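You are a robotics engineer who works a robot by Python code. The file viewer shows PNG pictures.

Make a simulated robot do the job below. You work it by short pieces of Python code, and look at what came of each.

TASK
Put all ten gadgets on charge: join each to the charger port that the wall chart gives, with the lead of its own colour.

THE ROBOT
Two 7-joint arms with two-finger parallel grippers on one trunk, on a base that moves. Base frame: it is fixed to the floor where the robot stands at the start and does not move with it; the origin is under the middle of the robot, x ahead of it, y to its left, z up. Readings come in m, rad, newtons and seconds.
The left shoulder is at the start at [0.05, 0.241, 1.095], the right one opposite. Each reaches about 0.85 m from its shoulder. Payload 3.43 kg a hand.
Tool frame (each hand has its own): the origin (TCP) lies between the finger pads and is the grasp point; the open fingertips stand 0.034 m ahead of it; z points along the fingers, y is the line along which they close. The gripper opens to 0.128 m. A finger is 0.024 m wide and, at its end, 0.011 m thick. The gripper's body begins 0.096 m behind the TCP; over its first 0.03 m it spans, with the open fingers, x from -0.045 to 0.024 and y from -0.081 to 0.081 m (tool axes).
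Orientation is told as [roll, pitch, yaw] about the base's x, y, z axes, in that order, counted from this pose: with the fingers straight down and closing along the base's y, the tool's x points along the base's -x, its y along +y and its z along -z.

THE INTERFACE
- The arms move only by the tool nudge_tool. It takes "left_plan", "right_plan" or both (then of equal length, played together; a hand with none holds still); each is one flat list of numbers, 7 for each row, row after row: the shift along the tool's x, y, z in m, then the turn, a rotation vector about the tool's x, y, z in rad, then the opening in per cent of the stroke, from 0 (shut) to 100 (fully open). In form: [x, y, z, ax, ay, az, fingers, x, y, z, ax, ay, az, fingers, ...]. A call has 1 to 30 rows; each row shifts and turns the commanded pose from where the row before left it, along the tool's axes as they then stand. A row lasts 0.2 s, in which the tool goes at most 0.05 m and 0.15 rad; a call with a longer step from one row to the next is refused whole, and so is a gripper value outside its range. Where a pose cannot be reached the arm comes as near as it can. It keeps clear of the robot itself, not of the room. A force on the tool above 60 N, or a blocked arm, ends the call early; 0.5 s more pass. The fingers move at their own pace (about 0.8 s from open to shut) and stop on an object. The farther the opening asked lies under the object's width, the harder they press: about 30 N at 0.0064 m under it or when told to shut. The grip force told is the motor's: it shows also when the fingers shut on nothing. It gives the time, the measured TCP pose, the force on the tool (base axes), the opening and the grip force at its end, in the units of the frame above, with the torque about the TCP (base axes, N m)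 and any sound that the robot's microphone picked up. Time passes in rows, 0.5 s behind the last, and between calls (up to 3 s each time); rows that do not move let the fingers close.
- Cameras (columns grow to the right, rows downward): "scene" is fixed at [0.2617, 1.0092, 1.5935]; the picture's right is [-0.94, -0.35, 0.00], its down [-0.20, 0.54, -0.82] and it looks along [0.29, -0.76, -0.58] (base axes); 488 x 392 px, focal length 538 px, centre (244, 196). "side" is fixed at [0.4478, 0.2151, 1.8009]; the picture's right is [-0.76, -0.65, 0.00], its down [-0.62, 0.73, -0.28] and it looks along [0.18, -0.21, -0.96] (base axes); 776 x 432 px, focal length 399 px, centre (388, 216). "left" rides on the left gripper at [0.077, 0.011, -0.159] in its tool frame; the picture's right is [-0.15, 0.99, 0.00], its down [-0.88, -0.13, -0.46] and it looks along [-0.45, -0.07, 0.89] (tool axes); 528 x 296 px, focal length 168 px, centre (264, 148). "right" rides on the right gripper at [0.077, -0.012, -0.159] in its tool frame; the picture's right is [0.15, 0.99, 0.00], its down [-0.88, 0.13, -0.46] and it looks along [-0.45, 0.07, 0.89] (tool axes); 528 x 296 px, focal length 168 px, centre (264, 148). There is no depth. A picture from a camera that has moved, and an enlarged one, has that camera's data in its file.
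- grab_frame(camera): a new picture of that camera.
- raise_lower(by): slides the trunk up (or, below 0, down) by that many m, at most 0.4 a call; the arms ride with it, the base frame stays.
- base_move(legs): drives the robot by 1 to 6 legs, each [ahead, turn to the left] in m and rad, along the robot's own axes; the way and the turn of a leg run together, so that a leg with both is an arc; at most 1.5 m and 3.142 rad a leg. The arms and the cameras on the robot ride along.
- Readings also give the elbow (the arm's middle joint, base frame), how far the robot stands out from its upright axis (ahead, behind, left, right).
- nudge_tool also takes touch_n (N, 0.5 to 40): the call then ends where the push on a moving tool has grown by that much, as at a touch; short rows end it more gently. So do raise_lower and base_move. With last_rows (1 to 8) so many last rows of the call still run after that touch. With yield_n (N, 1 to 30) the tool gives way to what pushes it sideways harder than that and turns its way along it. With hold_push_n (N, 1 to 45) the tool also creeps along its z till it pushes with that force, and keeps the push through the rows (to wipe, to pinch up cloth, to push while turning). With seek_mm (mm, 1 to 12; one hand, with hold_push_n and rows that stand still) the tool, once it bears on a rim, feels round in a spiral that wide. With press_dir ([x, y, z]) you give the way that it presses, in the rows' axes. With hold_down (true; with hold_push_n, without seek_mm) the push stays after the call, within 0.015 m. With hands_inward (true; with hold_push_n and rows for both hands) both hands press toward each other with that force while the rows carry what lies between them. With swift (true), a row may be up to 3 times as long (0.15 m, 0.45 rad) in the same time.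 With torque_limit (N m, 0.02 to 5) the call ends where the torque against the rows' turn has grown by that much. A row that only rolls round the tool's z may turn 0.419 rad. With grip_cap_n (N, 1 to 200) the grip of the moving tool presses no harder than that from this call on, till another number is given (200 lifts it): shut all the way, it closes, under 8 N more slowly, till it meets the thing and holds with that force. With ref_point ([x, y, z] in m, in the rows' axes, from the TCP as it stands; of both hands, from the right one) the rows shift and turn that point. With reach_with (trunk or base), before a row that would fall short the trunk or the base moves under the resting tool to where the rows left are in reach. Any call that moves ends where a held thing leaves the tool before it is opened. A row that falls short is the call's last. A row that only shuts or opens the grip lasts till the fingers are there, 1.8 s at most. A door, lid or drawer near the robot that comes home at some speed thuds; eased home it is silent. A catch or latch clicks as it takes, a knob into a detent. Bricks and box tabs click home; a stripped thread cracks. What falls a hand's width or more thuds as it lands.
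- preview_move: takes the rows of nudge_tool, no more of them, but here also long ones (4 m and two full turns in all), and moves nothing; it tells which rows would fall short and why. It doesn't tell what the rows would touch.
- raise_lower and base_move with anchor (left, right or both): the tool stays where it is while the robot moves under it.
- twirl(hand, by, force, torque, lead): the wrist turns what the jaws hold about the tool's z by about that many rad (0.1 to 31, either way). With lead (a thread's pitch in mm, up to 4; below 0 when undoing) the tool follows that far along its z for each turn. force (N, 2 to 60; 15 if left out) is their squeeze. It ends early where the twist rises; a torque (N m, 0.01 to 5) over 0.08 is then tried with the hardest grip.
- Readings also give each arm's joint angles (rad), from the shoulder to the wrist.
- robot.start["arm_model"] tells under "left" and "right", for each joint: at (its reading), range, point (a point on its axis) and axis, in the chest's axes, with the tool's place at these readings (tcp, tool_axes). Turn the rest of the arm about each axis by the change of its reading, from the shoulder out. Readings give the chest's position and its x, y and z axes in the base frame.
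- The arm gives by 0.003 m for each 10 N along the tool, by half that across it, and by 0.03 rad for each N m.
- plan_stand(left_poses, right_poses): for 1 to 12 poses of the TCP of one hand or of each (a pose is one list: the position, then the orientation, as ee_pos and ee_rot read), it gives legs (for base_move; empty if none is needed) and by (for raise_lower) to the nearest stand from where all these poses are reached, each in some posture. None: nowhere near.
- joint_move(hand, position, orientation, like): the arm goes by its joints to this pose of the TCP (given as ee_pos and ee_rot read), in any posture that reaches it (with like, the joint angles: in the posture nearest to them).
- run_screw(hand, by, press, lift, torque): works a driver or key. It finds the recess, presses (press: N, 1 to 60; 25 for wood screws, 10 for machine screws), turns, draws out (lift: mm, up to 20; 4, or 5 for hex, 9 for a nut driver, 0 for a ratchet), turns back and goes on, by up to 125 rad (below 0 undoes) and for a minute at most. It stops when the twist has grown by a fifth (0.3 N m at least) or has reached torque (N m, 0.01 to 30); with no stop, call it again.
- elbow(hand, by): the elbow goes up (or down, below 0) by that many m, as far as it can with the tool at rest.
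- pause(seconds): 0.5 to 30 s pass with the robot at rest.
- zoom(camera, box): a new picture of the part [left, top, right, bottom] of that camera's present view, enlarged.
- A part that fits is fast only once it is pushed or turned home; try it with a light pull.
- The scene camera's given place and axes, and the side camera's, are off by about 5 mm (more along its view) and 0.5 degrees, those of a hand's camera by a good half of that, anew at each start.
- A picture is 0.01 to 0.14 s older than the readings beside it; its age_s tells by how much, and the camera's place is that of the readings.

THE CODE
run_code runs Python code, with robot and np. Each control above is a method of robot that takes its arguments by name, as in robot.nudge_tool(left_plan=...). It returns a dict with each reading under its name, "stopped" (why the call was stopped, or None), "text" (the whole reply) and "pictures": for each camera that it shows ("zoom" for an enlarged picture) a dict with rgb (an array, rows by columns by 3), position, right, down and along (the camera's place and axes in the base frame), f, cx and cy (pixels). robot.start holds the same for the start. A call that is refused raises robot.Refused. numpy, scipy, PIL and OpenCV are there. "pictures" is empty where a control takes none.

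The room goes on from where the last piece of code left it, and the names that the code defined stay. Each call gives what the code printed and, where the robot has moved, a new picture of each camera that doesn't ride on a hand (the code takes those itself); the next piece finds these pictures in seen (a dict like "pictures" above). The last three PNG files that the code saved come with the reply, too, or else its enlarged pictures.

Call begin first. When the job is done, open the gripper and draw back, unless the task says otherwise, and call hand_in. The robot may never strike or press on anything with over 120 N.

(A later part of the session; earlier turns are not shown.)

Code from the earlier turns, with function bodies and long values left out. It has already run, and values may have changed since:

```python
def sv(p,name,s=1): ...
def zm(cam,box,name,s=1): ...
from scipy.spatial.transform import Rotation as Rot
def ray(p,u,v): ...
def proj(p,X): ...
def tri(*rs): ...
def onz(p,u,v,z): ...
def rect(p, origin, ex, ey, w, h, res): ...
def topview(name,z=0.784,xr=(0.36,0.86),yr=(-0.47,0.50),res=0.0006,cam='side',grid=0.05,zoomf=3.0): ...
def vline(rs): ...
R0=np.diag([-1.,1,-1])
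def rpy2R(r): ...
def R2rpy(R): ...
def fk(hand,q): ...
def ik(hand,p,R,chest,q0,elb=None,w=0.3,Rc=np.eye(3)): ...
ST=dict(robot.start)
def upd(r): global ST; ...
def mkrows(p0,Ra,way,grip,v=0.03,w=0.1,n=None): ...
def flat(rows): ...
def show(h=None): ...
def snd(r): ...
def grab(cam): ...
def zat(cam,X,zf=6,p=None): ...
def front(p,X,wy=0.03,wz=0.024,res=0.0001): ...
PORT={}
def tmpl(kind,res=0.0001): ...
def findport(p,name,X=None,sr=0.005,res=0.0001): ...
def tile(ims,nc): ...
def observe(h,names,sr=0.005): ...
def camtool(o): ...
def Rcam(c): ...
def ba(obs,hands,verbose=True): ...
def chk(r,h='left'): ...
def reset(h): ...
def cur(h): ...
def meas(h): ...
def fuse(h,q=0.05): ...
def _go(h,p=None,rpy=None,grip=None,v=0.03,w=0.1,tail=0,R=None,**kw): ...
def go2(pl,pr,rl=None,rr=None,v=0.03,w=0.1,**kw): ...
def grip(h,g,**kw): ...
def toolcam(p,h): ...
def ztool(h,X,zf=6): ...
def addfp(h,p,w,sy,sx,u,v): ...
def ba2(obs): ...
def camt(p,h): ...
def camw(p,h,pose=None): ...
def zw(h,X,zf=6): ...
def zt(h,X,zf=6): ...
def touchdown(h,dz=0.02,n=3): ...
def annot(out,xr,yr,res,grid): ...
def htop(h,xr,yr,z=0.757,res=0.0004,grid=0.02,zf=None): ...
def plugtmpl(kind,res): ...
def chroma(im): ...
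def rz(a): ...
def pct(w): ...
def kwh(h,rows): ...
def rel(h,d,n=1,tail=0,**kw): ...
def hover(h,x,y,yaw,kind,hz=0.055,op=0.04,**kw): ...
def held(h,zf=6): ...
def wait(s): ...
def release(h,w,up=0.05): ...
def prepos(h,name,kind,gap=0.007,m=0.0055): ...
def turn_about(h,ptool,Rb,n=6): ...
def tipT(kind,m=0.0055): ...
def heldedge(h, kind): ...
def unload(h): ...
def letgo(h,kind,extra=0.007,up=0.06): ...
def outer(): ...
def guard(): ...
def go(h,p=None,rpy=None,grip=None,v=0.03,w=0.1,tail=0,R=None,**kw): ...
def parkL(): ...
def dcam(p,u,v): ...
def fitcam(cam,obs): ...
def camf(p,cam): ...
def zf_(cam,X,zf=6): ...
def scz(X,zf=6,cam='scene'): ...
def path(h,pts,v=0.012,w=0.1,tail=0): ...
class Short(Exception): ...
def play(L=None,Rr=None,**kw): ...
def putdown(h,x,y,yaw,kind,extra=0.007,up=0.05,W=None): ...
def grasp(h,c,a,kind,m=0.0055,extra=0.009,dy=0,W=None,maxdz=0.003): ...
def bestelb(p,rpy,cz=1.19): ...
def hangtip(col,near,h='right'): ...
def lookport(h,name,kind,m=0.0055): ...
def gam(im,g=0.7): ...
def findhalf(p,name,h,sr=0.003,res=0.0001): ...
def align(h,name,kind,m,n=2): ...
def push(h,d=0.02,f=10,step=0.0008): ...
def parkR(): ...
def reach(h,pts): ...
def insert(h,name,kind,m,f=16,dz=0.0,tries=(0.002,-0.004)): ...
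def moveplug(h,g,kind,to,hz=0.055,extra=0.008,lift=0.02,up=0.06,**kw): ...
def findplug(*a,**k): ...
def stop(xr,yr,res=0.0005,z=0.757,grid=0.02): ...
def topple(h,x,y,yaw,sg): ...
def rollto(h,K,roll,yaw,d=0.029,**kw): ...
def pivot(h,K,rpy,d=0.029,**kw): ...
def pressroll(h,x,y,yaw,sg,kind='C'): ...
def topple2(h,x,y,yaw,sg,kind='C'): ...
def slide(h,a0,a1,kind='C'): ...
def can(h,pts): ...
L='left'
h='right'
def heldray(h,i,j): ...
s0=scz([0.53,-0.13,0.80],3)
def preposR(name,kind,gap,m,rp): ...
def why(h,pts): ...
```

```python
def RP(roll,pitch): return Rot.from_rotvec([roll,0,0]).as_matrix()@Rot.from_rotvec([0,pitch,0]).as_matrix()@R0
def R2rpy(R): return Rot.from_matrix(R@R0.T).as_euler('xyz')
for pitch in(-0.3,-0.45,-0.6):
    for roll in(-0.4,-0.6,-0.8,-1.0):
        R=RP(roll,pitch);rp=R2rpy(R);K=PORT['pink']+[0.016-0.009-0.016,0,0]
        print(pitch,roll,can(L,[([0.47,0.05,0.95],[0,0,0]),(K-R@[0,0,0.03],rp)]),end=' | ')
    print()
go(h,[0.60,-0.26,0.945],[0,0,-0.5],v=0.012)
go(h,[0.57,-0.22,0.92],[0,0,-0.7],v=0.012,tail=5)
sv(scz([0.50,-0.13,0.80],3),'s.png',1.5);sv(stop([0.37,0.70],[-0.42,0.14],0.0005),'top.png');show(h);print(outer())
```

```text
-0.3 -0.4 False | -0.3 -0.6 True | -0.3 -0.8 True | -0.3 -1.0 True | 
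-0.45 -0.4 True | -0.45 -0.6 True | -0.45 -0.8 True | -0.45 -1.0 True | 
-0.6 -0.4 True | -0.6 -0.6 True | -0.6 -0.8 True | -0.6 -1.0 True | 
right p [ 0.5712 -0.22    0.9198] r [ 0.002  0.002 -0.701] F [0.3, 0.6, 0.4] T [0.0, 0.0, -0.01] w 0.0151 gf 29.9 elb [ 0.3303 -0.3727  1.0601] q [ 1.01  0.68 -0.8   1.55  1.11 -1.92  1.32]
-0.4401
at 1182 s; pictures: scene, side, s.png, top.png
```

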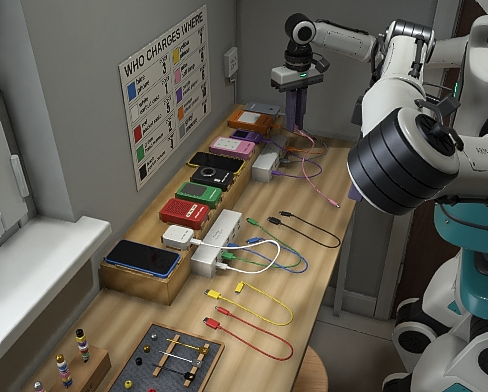

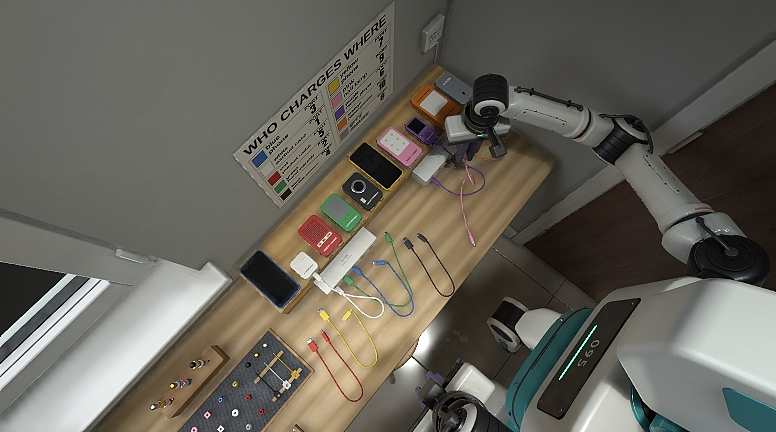

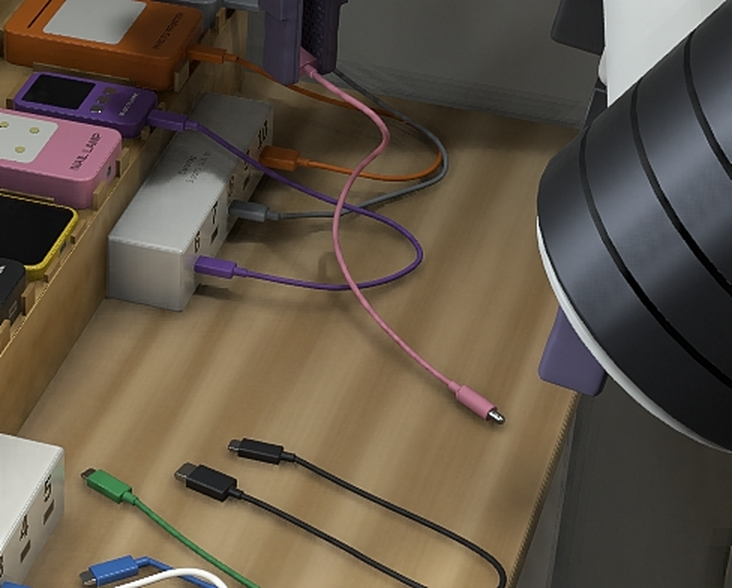

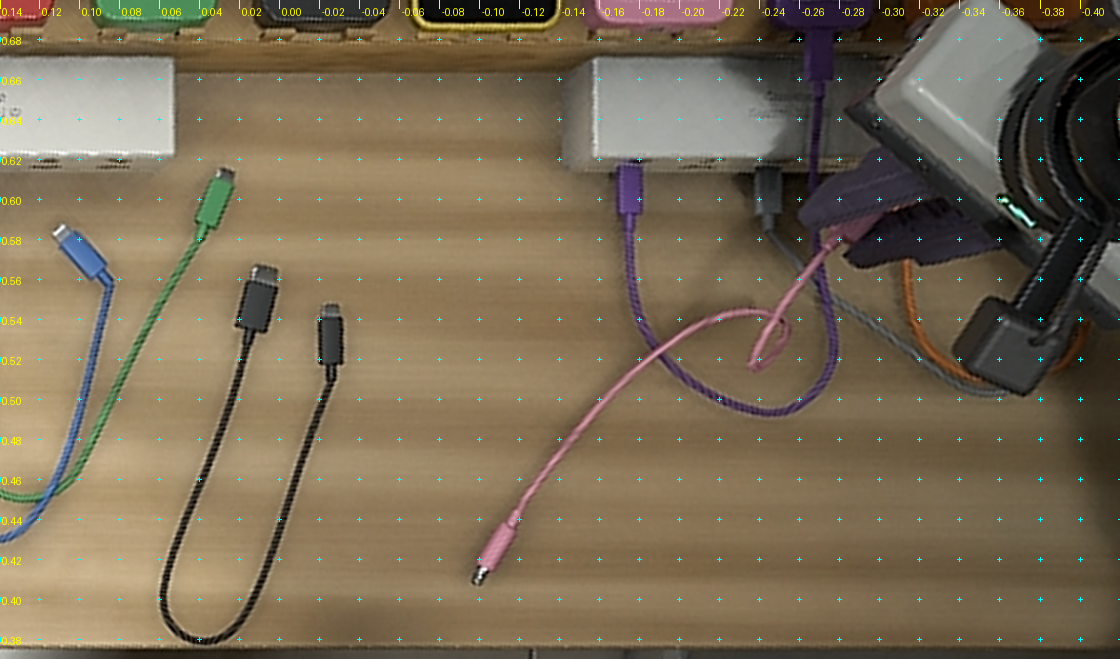

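```python
GT=np.array([0,0,0.029])
for p_ in(0.6,0.75):
    for roll in(0,-0.2,-0.4,-0.6):
        R=RP(roll,-p_);rp=R2rpy(R);K=PORT['pink']+[-0.02+0.008,0,0]
        print(p_,roll,can(L,[([0.47,0.05,0.95],[0,0,0]),(K-R@GT,rp)]),end=' | ')
    print()
for yaw in(0.8,1.2,1.57):
    for G in([0.50,-0.06,0.85],[0.55,-0.06,0.85],[0.55,-0.10,0.85],[0.60,-0.08,0.85]):
        rp=[0,np.pi/2-0.65,yaw];R=rpy2R(rp)
        print(yaw,G,can(L,[([0.45,0.12,0.95],[0,0.3,yaw/2]),(np.array(G)-R@GT,rp)]),end=' | ')
    print()
print(can(h,[([0.62,-0.12,1.05],[0,-0.3,0]),([0.60,-0.08,1.20],[0,-0.45,0])]))
```

```text
0.6 0 False | 0.6 -0.2 False | 0.6 -0.4 True | 0.6 -0.6 True | 
0.75 0 False | 0.75 -0.2 False | 0.75 -0.4 True | 0.75 -0.6 True | 
0.8 [0.5, -0.06, 0.85] True | 0.8 [0.55, -0.06, 0.85] False | 0.8 [0.55, -0.1, 0.85] False | 0.8 [0.6, -0.08, 0.85] False | 
1.2 [0.5, -0.06, 0.85] True | 1.2 [0.55, -0.06, 0.85] True | 1.2 [0.55, -0.1, 0.85] True | 1.2 [0.6, -0.08, 0.85] False | 
1.57 [0.5, -0.06, 0.85] True | 1.57 [0.55, -0.06, 0.85] True | 1.57 [0.55, -0.1, 0.85] True | 1.57 [0.6, -0.08, 0.85] True | 
True
at 1182 s; pictures: scene, side
```

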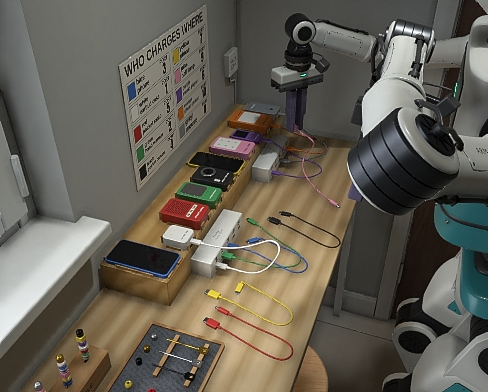

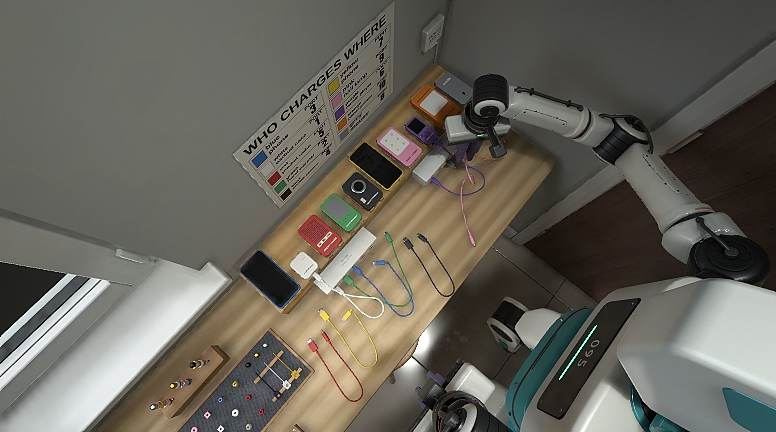

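```python
go(h,[0.60,-0.13,0.98],[0,-0.1,-0.4],v=0.015)
go(h,[0.61,-0.08,1.10],[0,-0.35,0],v=0.015)
go(h,[0.60,-0.08,1.20],[0,-0.45,0],v=0.012,tail=15)
wait(3)
ps,pd=hangtip('pink',[0.57,-0.08,0.84]);sv(ps,'s.png',1.5);sv(pd,'d.png',1.3);show(h);print(outer())
```

```text
right p [ 0.5999 -0.0796  1.1998] r [ 0.    -0.45   0.004] F [0.2, -0.7, 0.1] T [0.04, -0.03, 0.02] w 0.0151 gf 30.2 elb [ 0.3725 -0.3202  1.2803] q [ 1.9   0.5  -1.28  1.56  1.46 -1.8   1.02]
-0.3841
at 1198 s; pictures: scene, side, s.png, d.png
```

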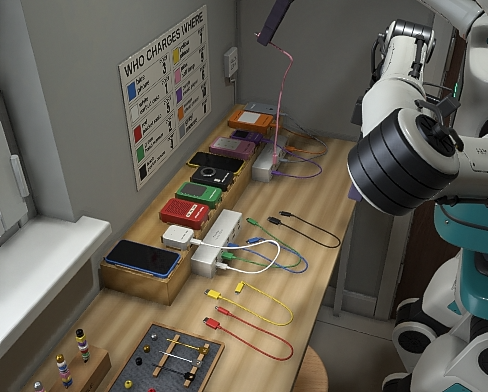

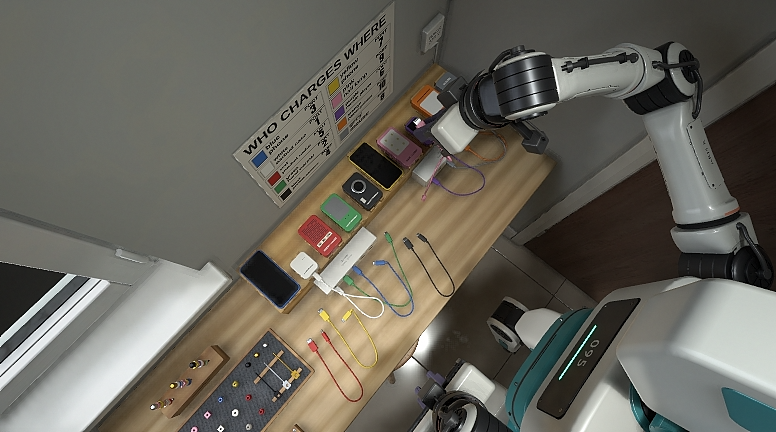

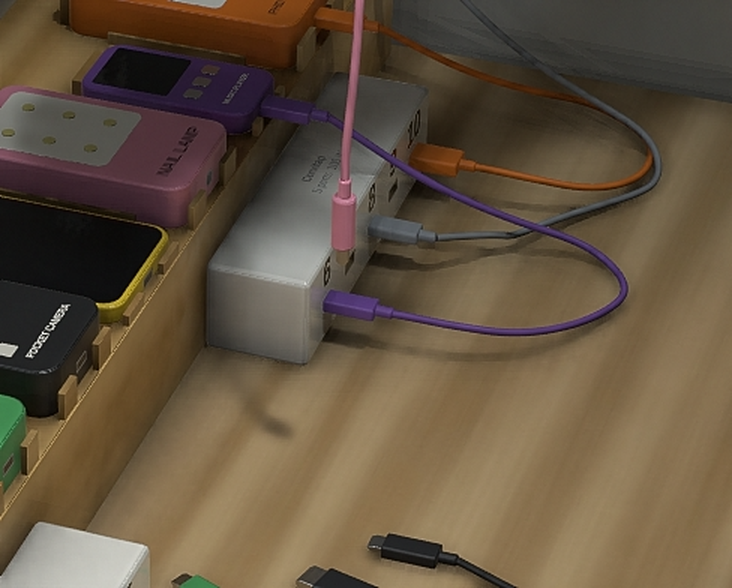

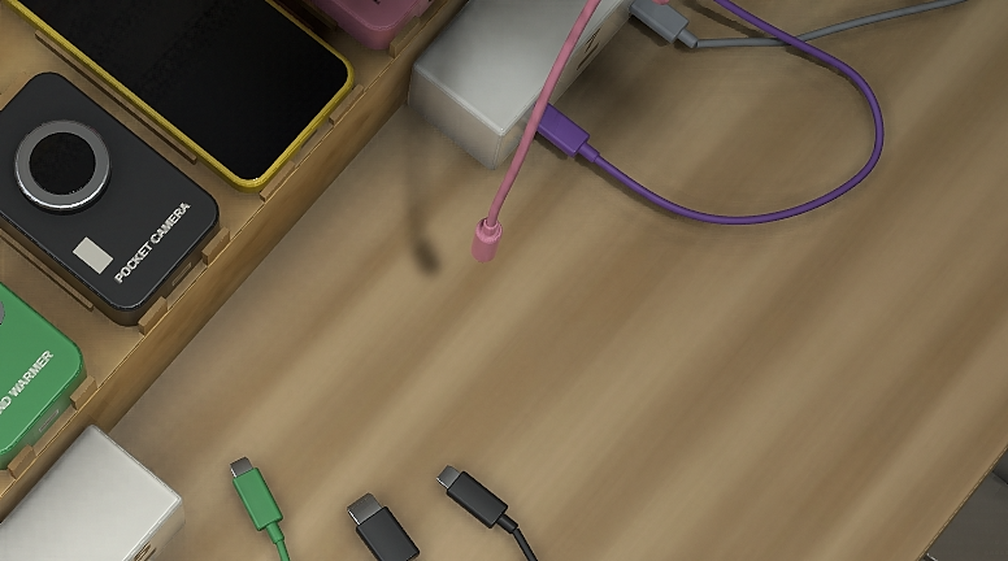

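```python
Xr,e1=tri(ray(ps,345/1.5,202/1.5),ray(pd,488/1.3,230/1.3));Xs,e2=tri(ray(ps,344/1.5,247/1.5),ray(pd,483/1.3,251/1.3))
print(Xr,e1,Xs,e2,Xr-Xs)
PB=0.65
rpg=[0,np.pi/2-PB,1.57];Rg=rpy2R(rpg)
G=Xs+(Xr-Xs)/np.linalg.norm(Xr-Xs)*0.02;print(G)
Pg=G-Rg@GT
pts=[([0.42,0.20,1.0],[0,0.2,0.6]),([0.50,0.08,0.95],[0,0.7,1.3]),(Pg+[0,0.045,0],rpg)]
assert reach(L,pts+[(Pg,rpg)])
grip(L,pct(0.04))
path(L,pts,v=0.02,tail=2)
ps,pd=hangtip('pink',G);pl=zw(L,G,3)
sv(ps,'s.png',1.5);sv(pd,'d.png',1.3);sv(gam(pl['rgb']),'hh.png',1.5);show(L)
```

```text
[ 0.5808 -0.0778  0.8845] [0.0008140833594112521, 0.0008140833594111845] [ 0.5802 -0.077   0.863 ] [0.0006755975488232969, 0.0006755975488234142] [ 0.0006 -0.0008  0.0215]
[ 0.5807 -0.0777  0.883 ]
every row is in reach
left p [ 0.5816 -0.0107  0.9018] r [-0.008  0.918  1.562] F [0.6, -0.1, -0.2] T [0.01, -0.02, -0.02] w 0.0397 gf 0.0 elb [0.3954 0.3965 1.1261] q [ 1.37  0.41 -1.72  1.32  2.29 -0.68  2.01]
at 1204 s; pictures: scene, side, s.png, d.png, hh.png
```

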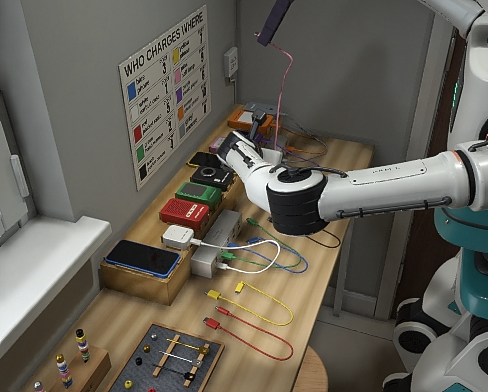

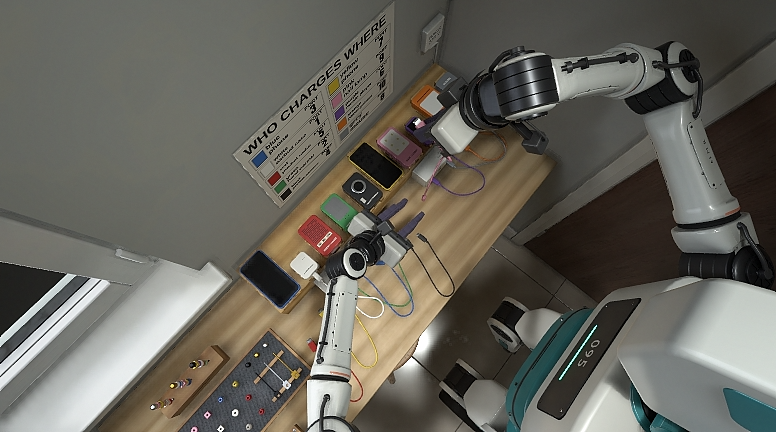

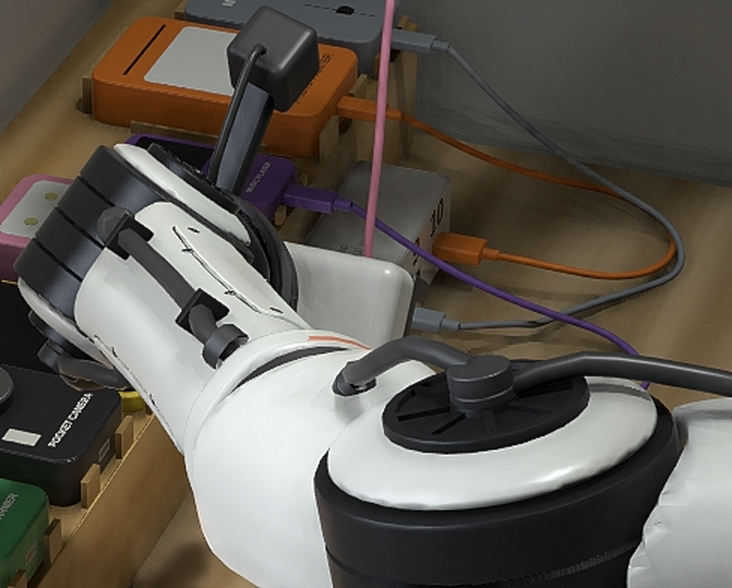

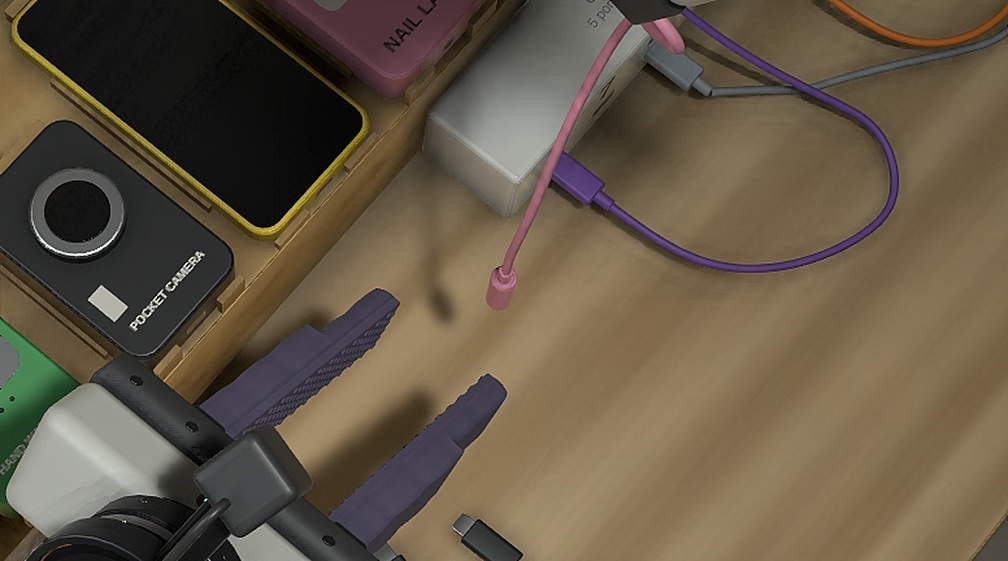

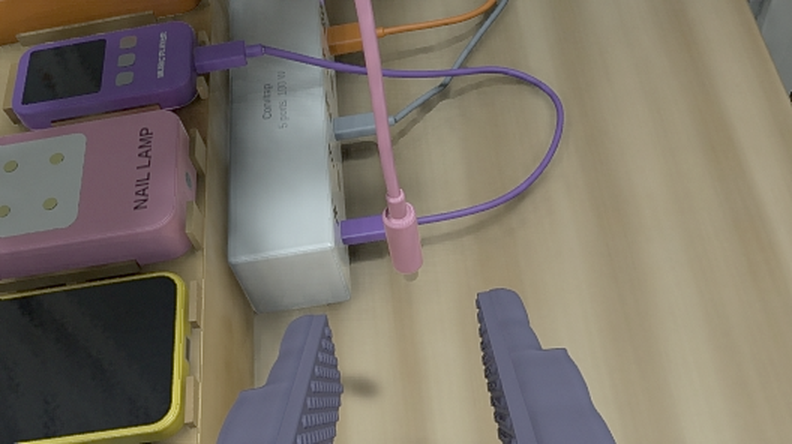

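```python
print(proj(pl,Xr)*1.5,proj(pl,Xs)*1.5,proj(pd,Xr)*1.3,proj(pd,Xs)*1.3)
Xr2,e1=tri(ray(pl,399/1.5,215/1.5),ray(pd,503/1.3,277/1.3));Xs2,e2=tri(ray(pl,408/1.5,264/1.5),ray(pd,498/1.3,298/1.3));print(Xr2,e1,Xs2,e2)
M=(Xr+Xs)/2;G=M+np.array([0,0,0.007])   # 19 mm behind the shoulder
Pg=G-Rg@GT
go(L,Pg+[0,0.015,0],rpg,grip=pct(0.022),v=0.006,tail=2)
go(L,Pg,rpg,v=0.003,tail=3)
im0=gam(held(L))
sv(im0,'v.png');sv(scz(G,6,'side'),'d.png',1.3);show(L)
```

```text
[395.0312 218.5079] [405.758  263.1458] [504.9361 279.0408] [499.5643 299.8647]
[ 0.5803 -0.0767  0.8875] [0.0010504192298809332, 0.0010504192298809946] [ 0.5803 -0.077   0.8627] [0.0008381432236544484, 0.0008381432236542745]
left p [ 0.581  -0.0561  0.8973] r [0.006 0.923 1.58 ] F [-0.7, -0.4, 1.3] T [0.01, 0.02, 0.02] w 0.0221 gf 0.0 elb [0.4055 0.3678 1.121 ] q [ 1.37  0.29 -1.72  1.25  2.26 -0.64  2.07]
at 1208 s; pictures: scene, side, v.png, d.png
```

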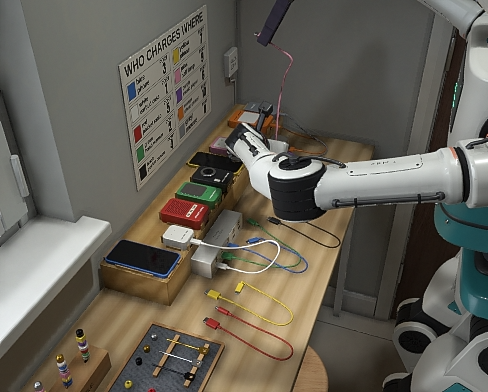

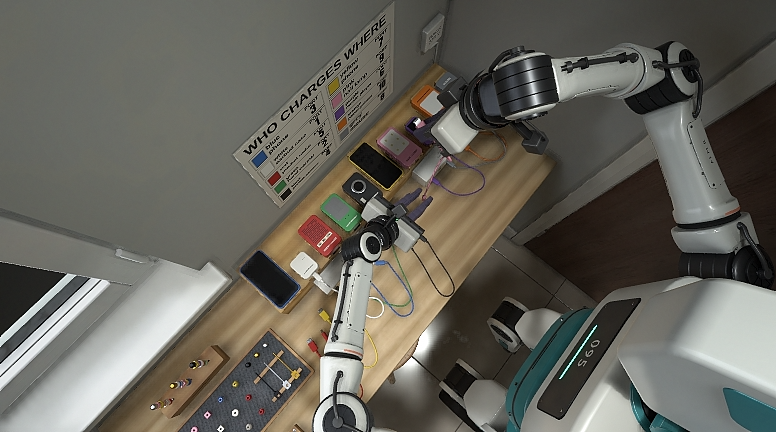

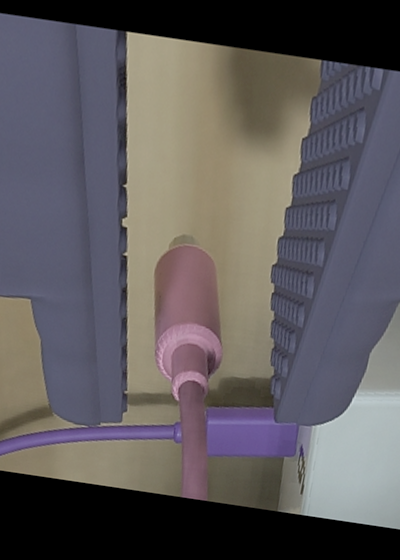

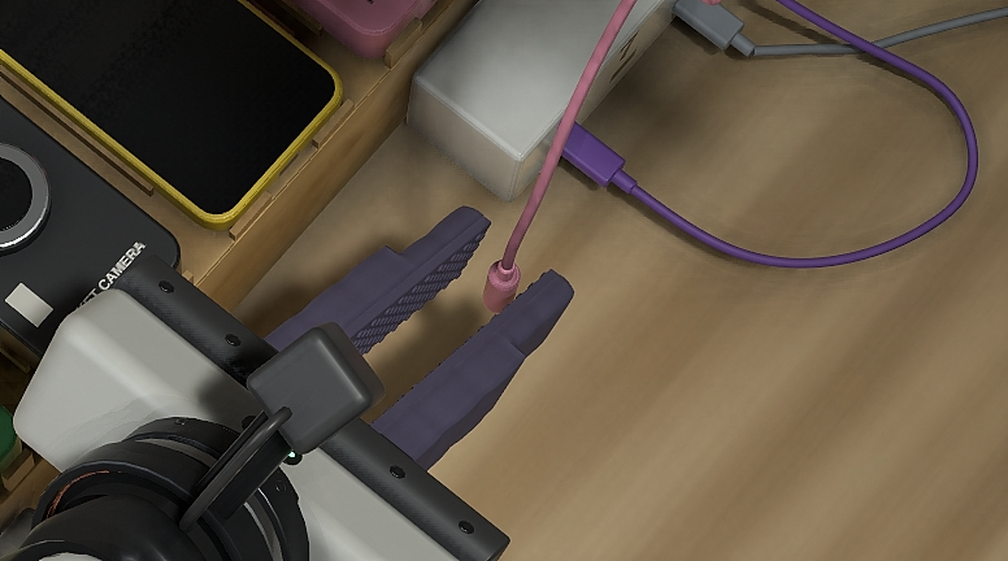

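```python
grip(L,pct(0.012));grip(L,0);print(ST['left_gripper_width'],ST['left_grip_force'])
# turn to a pose where side and scene cameras see the barrel from the side; the right hand gives slack
Pr=cur(h)[0]
go(h,[0.61,-0.17,1.12],[0,-0.35,0],v=0.012)
go(h,[0.625,-0.25,1.02],[0,-0.15,0],v=0.012)
sv(gam(held(L)),'v.png');sv(scz([0.58,-0.15,0.92],3,'side'),'d.png',1.3);show(L);show(h);print(outer())
```

```text
0.0083 30.4
left p [ 0.5812 -0.0559  0.8973] r [0.006 0.923 1.58 ] F [0.6, -0.6, -0.2] T [-0.03, -0.02, 0.02] w 0.0086 gf 30.2 elb [0.4078 0.3652 1.1245] q [ 1.38  0.29 -1.75  1.25  2.3  -0.63  2.05]
right p [ 0.6245 -0.2516  1.0206] r [-0.003 -0.15  -0.002] F [0.0, -0.1, -0.3] T [-0.02, 0.01, 0.01] w 0.0151 gf 29.7 elb [ 0.3498 -0.3752  1.1202] q [ 1.25  0.69 -0.81  1.42  1.12 -1.93  0.51]
-0.4411
at 1220 s; pictures: scene, side, v.png, d.png
```

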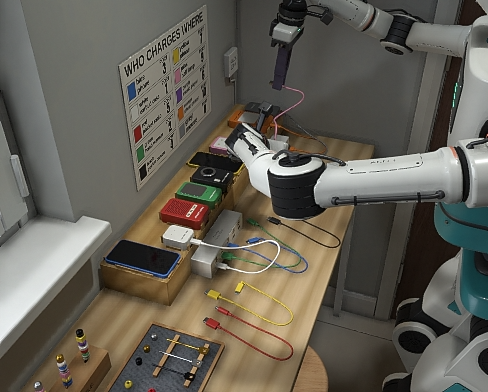

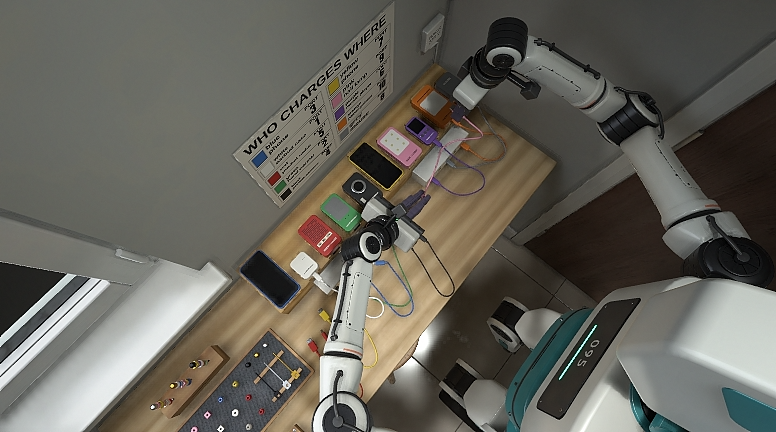

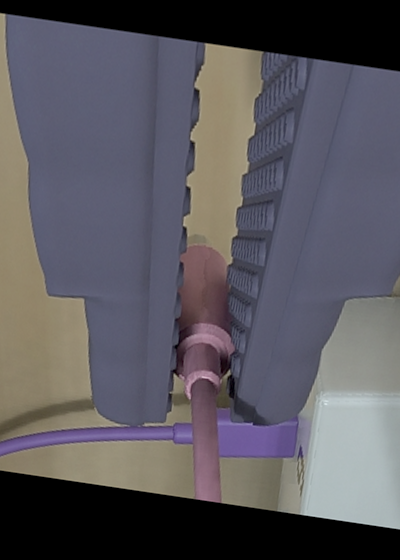

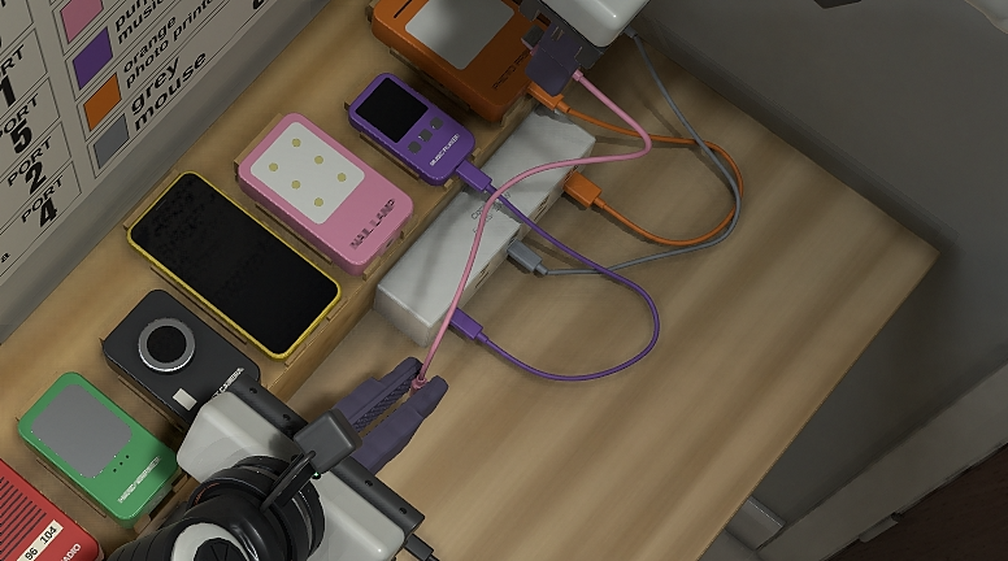

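```python
def gpath(h,G1,R1,n=6,v=0.012,gt=None,test=False,tail=0):
    gt=GT if gt is None else gt
    P,Ra=cur(h);G0=P+Ra@gt;rv=Rot.from_matrix(Ra.T@R1).as_rotvec();pts=[]
    for i in range(1,n+1):
        R=Ra@Rot.from_rotvec(rv*i/n).as_matrix();pts.append((G0+(np.array(G1)-G0)*i/n-R@gt,R2rpy(R)))
    ok=can(h,pts)
    if test or not ok:
        print('reach',ok);return ok
    path(h,pts,v=v,w=0.08,tail=tail);return True
RL=RP(-0.45,-PB)
assert gpath(L,[0.52,-0.065,0.87],RL,n=8)
go(h,[0.60,-0.27,0.93],[0,0,0],v=0.012)
go(h,[0.578,-0.2705,0.86],[0,0,0],v=0.01,tail=2)
sv(gam(held(L)),'v.png');sv(gam(htop(h,[0.46,0.68],[-0.36,-0.10],res=0.0004,z=0.78)),'top.png');sv(scz([0.55,-0.18,0.82],3.5),'s.png',1.5);show(L);show(h);print(outer())
```

```text
left p [ 0.5028 -0.0548  0.889 ] r [-0.549 -0.573  0.32 ] F [1.5, 0.5, -1.0] T [-0.01, 0.0, -0.01] w 0.0086 gf 29.9 elb [0.4198 0.2766 1.216 ] q [ 1.7   0.   -2.1   1.9   0.62 -1.05  2.51]
right p [ 0.579  -0.2706  0.8609] r [ 0.    -0.001 -0.001] F [-0.9, 0.6, -0.1] T [0.01, -0.04, -0.02] w 0.0151 gf 29.5 elb [ 0.3019 -0.351   1.0084] q [ 0.76  0.59 -0.48  1.44  0.81 -1.92  0.33]
-0.41809999999999997
at 1240 s; pictures: scene, side, v.png, top.png, s.png
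```

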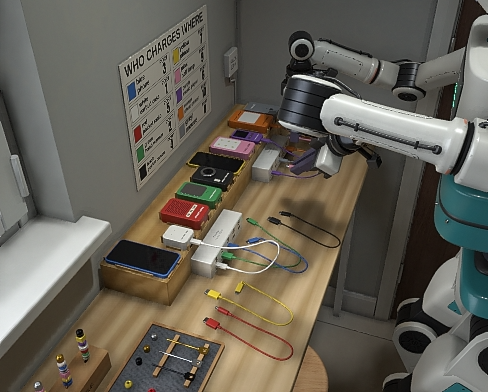

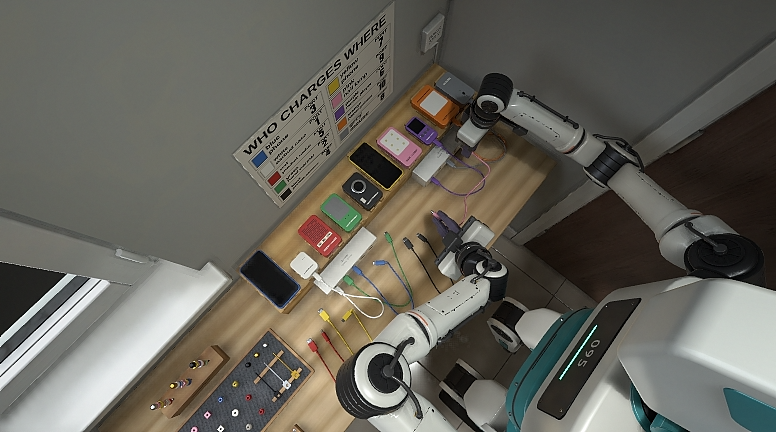

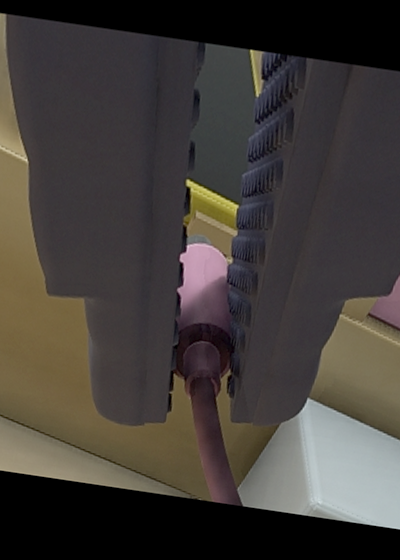

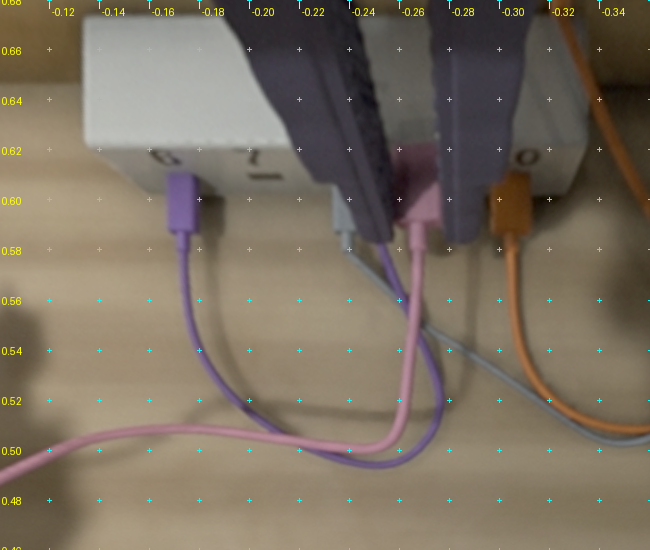

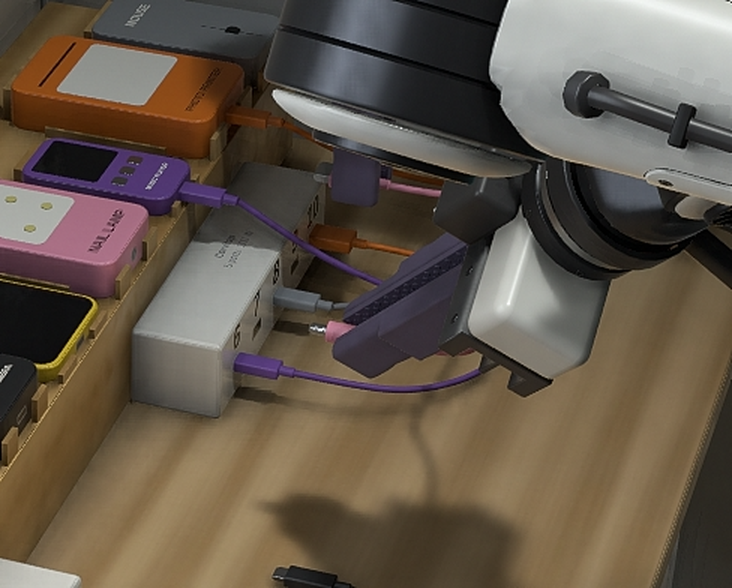

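```python
mm=0.004;dzA=-0.001
T9=prepos(h,'P9','A',0.005,mm)+[0,0,dzA];print(T9)
go(h,[T9[0],-0.283,0.85],[0,0,0],v=0.006,tail=1)
r=go(h,[T9[0],-0.283,0.8145],[0,0,0],v=0.004,touch_n=3);print(r['stopped'])
assert not r['stopped']
go(h,[T9[0],T9[1],0.8145],[0,0,0],v=0.003)
s0=scz([0.58,-0.25,0.79],6)
r=go(h,T9,[0,0,0],v=0.003,touch_n=3,tail=1);print(r['stopped'])
A=align(h,'P9','A',mm,3)
sv(gam(A),'a.png');sv(gam(held(h)),'v.png');sv(np.hstack([s0,scz([0.58,-0.25,0.79],6)]),'s.png',1.5);show(h)
```

```text
[ 0.5854 -0.2705  0.7996]
None
None
align dy -0.0009 dz 0.0012 s 0.38
align dy 0.0001 dz 0.0004 s 0.36
right p [ 0.584  -0.2707  0.7992] r [-0.001 -0.002 -0.001] F [-0.1, 0.1, -0.1] T [-0.02, 0.02, 0.02] w 0.0151 gf 29.9 elb [ 0.2921 -0.2941  0.9598] q [ 0.62  0.37 -0.22  1.33  0.44 -1.88  0.11]
at 1252 s; pictures: scene, side, a.png, v.png, s.png
```

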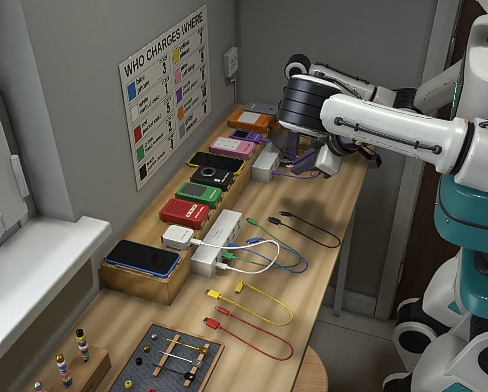

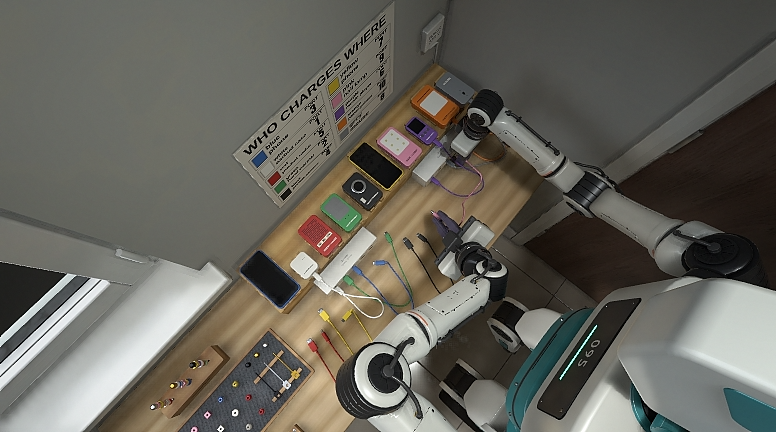

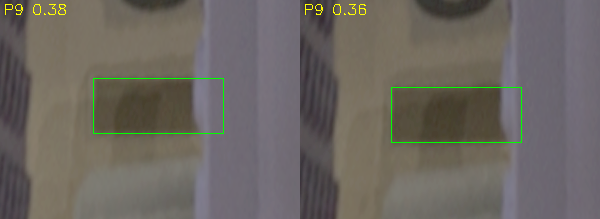

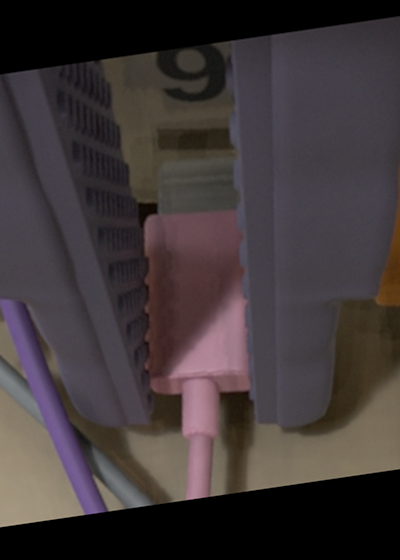

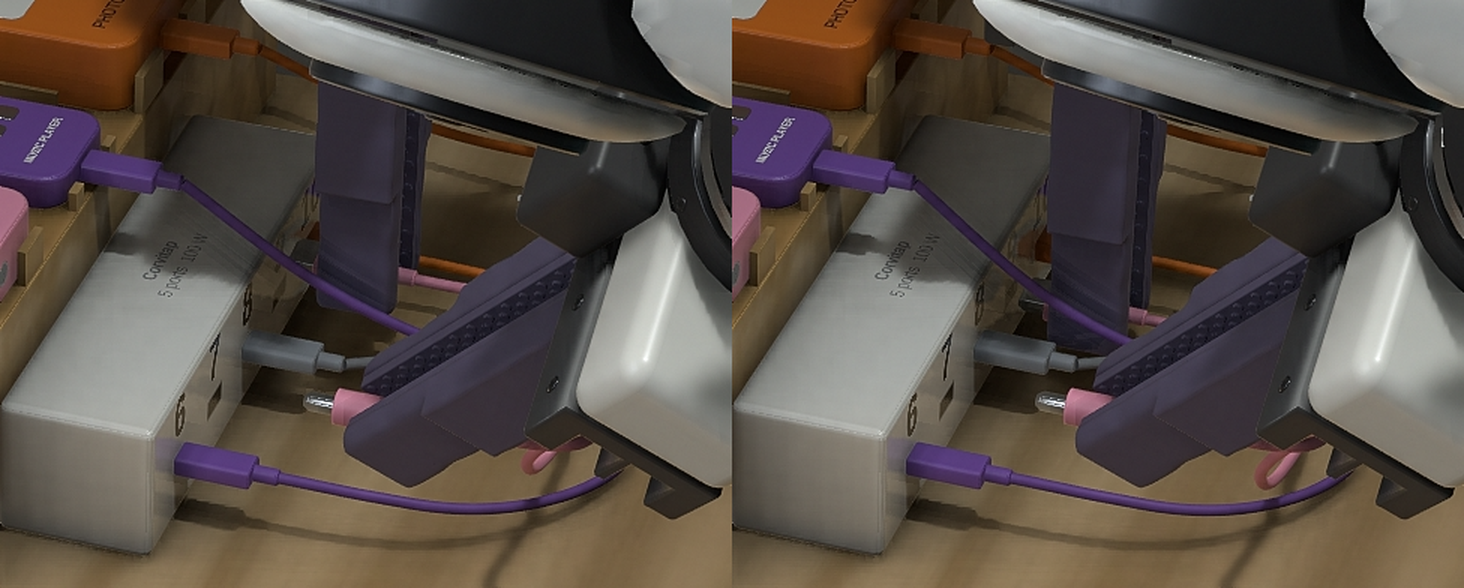

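```python
ok=push(h,0.0208,16)
sv(gam(held(h)),'v.png');sv(scz([0.58,-0.25,0.79],6),'s.png',1.5);show(h)
```

```text
push: went [0.0097 0.0004 0.0001] F [-3.3, -0.7, -0.9] [] stopped in row 23 (rig
right p [ 0.5946 -0.2708  0.7998] r [ 0.001  0.016 -0.003] F [-3.3, -0.7, -0.9] T [0.1, 0.13, -0.05] w 0.0151 gf 29.8 elb [ 0.3069 -0.2898  0.9682] q [ 0.67  0.35 -0.23  1.25  0.44 -1.87  0.1 ]
at 1257 s; pictures: scene, side, v.png, s.png
```

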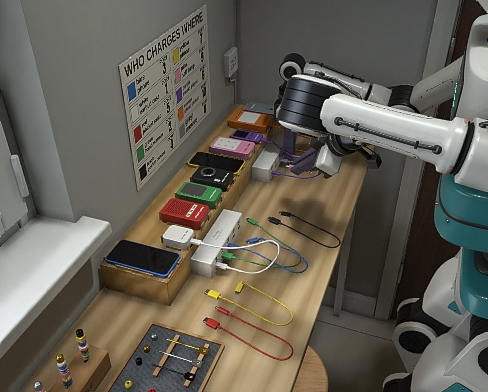

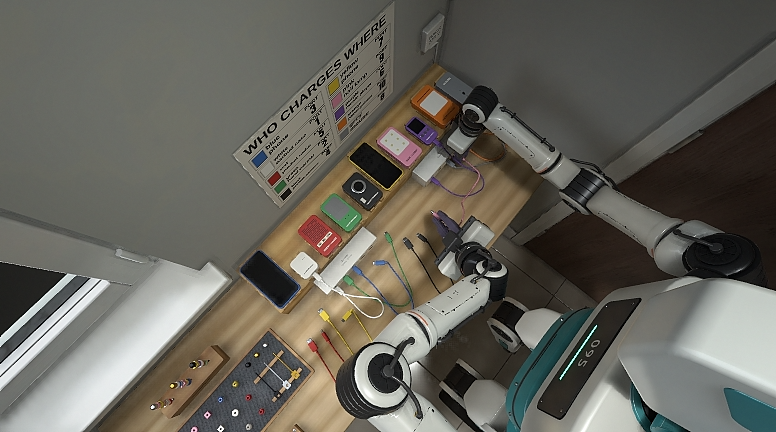

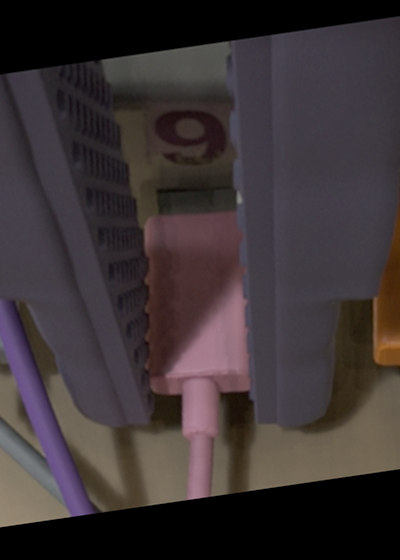

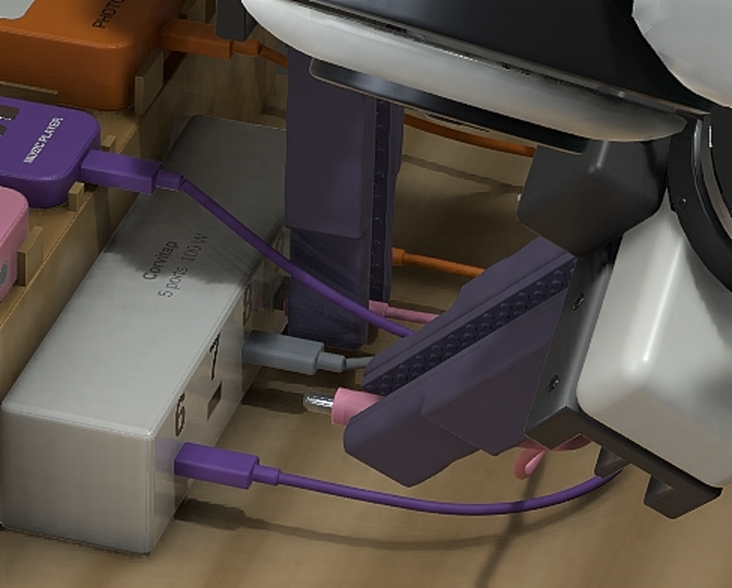

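```python
ok=push(h,0.0105,20)
sv(gam(held(h)),'v.png');show(h)
```

```text
est off right [-0.0078  0.0001  0.0003] [-0.0009  0.014  -0.006 ]
   heard: snap
push: went [0.0027 0.0001 0.0003] F [-17.8, 0.1, 3.6] ['heard: snap'] no stop
right p [ 0.5973 -0.2707  0.8001] r [0.002 0.03  0.003] F [-17.8, 0.1, 3.6] T [0.08, 0.4, -0.03] w 0.0151 gf 30.1 elb [ 0.3119 -0.2884  0.9711] q [ 0.7   0.35 -0.24  1.2   0.44 -1.87  0.09]
at 1260 s; pictures: scene, side, v.png
```

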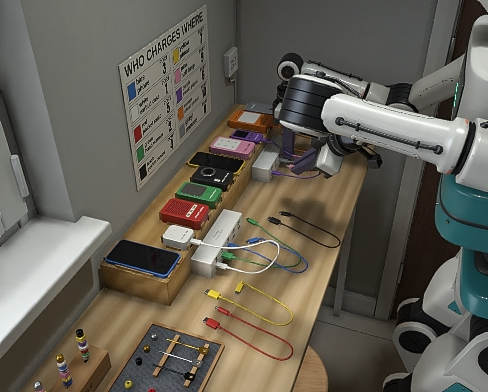

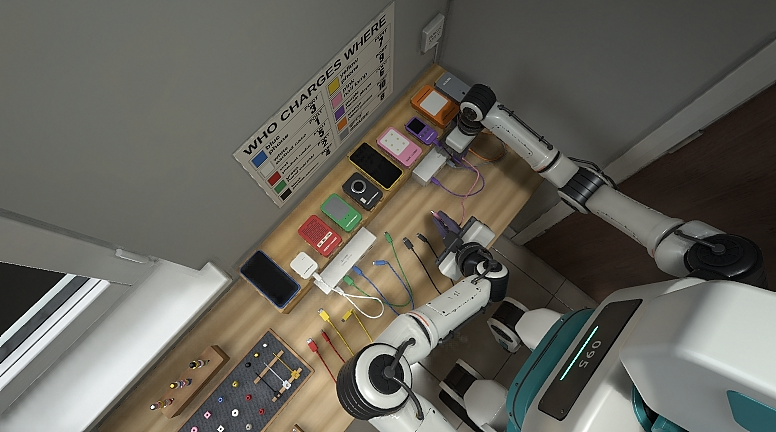

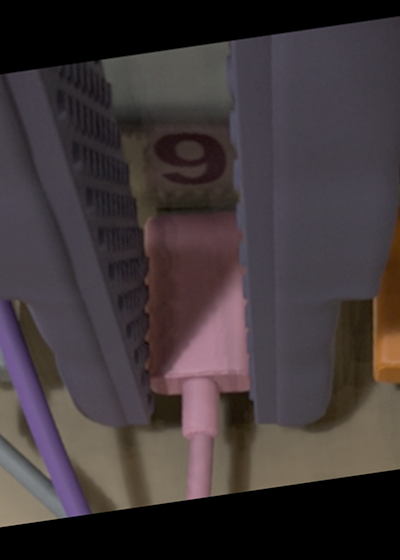

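```python
im=letgo(h,'A',extra=0.004,up=0.06);rel(h,[0,0,0.05],3)
go(h,[0.63,-0.31,0.925],[0,0,0])
P,R=cur(L);Gc=P+R@GT
ps=zf_('scene',Gc+[0.015,0,0],6);pd=zf_('side',Gc+[0.015,0,0],6)
sv(ps,'s.png',2);sv(pd,'d.png',1.5);sv(np.hstack([gam(im),gam(held(L))]),'v.png');print(Gc);show(h)
```

```text
unloaded [-1.8, -1.0, 0.1] [0.5973, -0.2706, 0.7996]
[ 0.5199 -0.0651  0.8703]
right p [ 0.6301 -0.31    0.9247] r [0.002 0.003 0.   ] F [-0.2, 0.3, 0.7] T [-0.05, -0.03, -0.03] w 0.0198 gf 0.0 elb [ 0.3477 -0.3406  1.0595] q [ 1.03  0.55 -0.51  1.13  0.78 -1.96  0.16]
at 1268 s; pictures: scene, side, s.png, d.png, v.png
```

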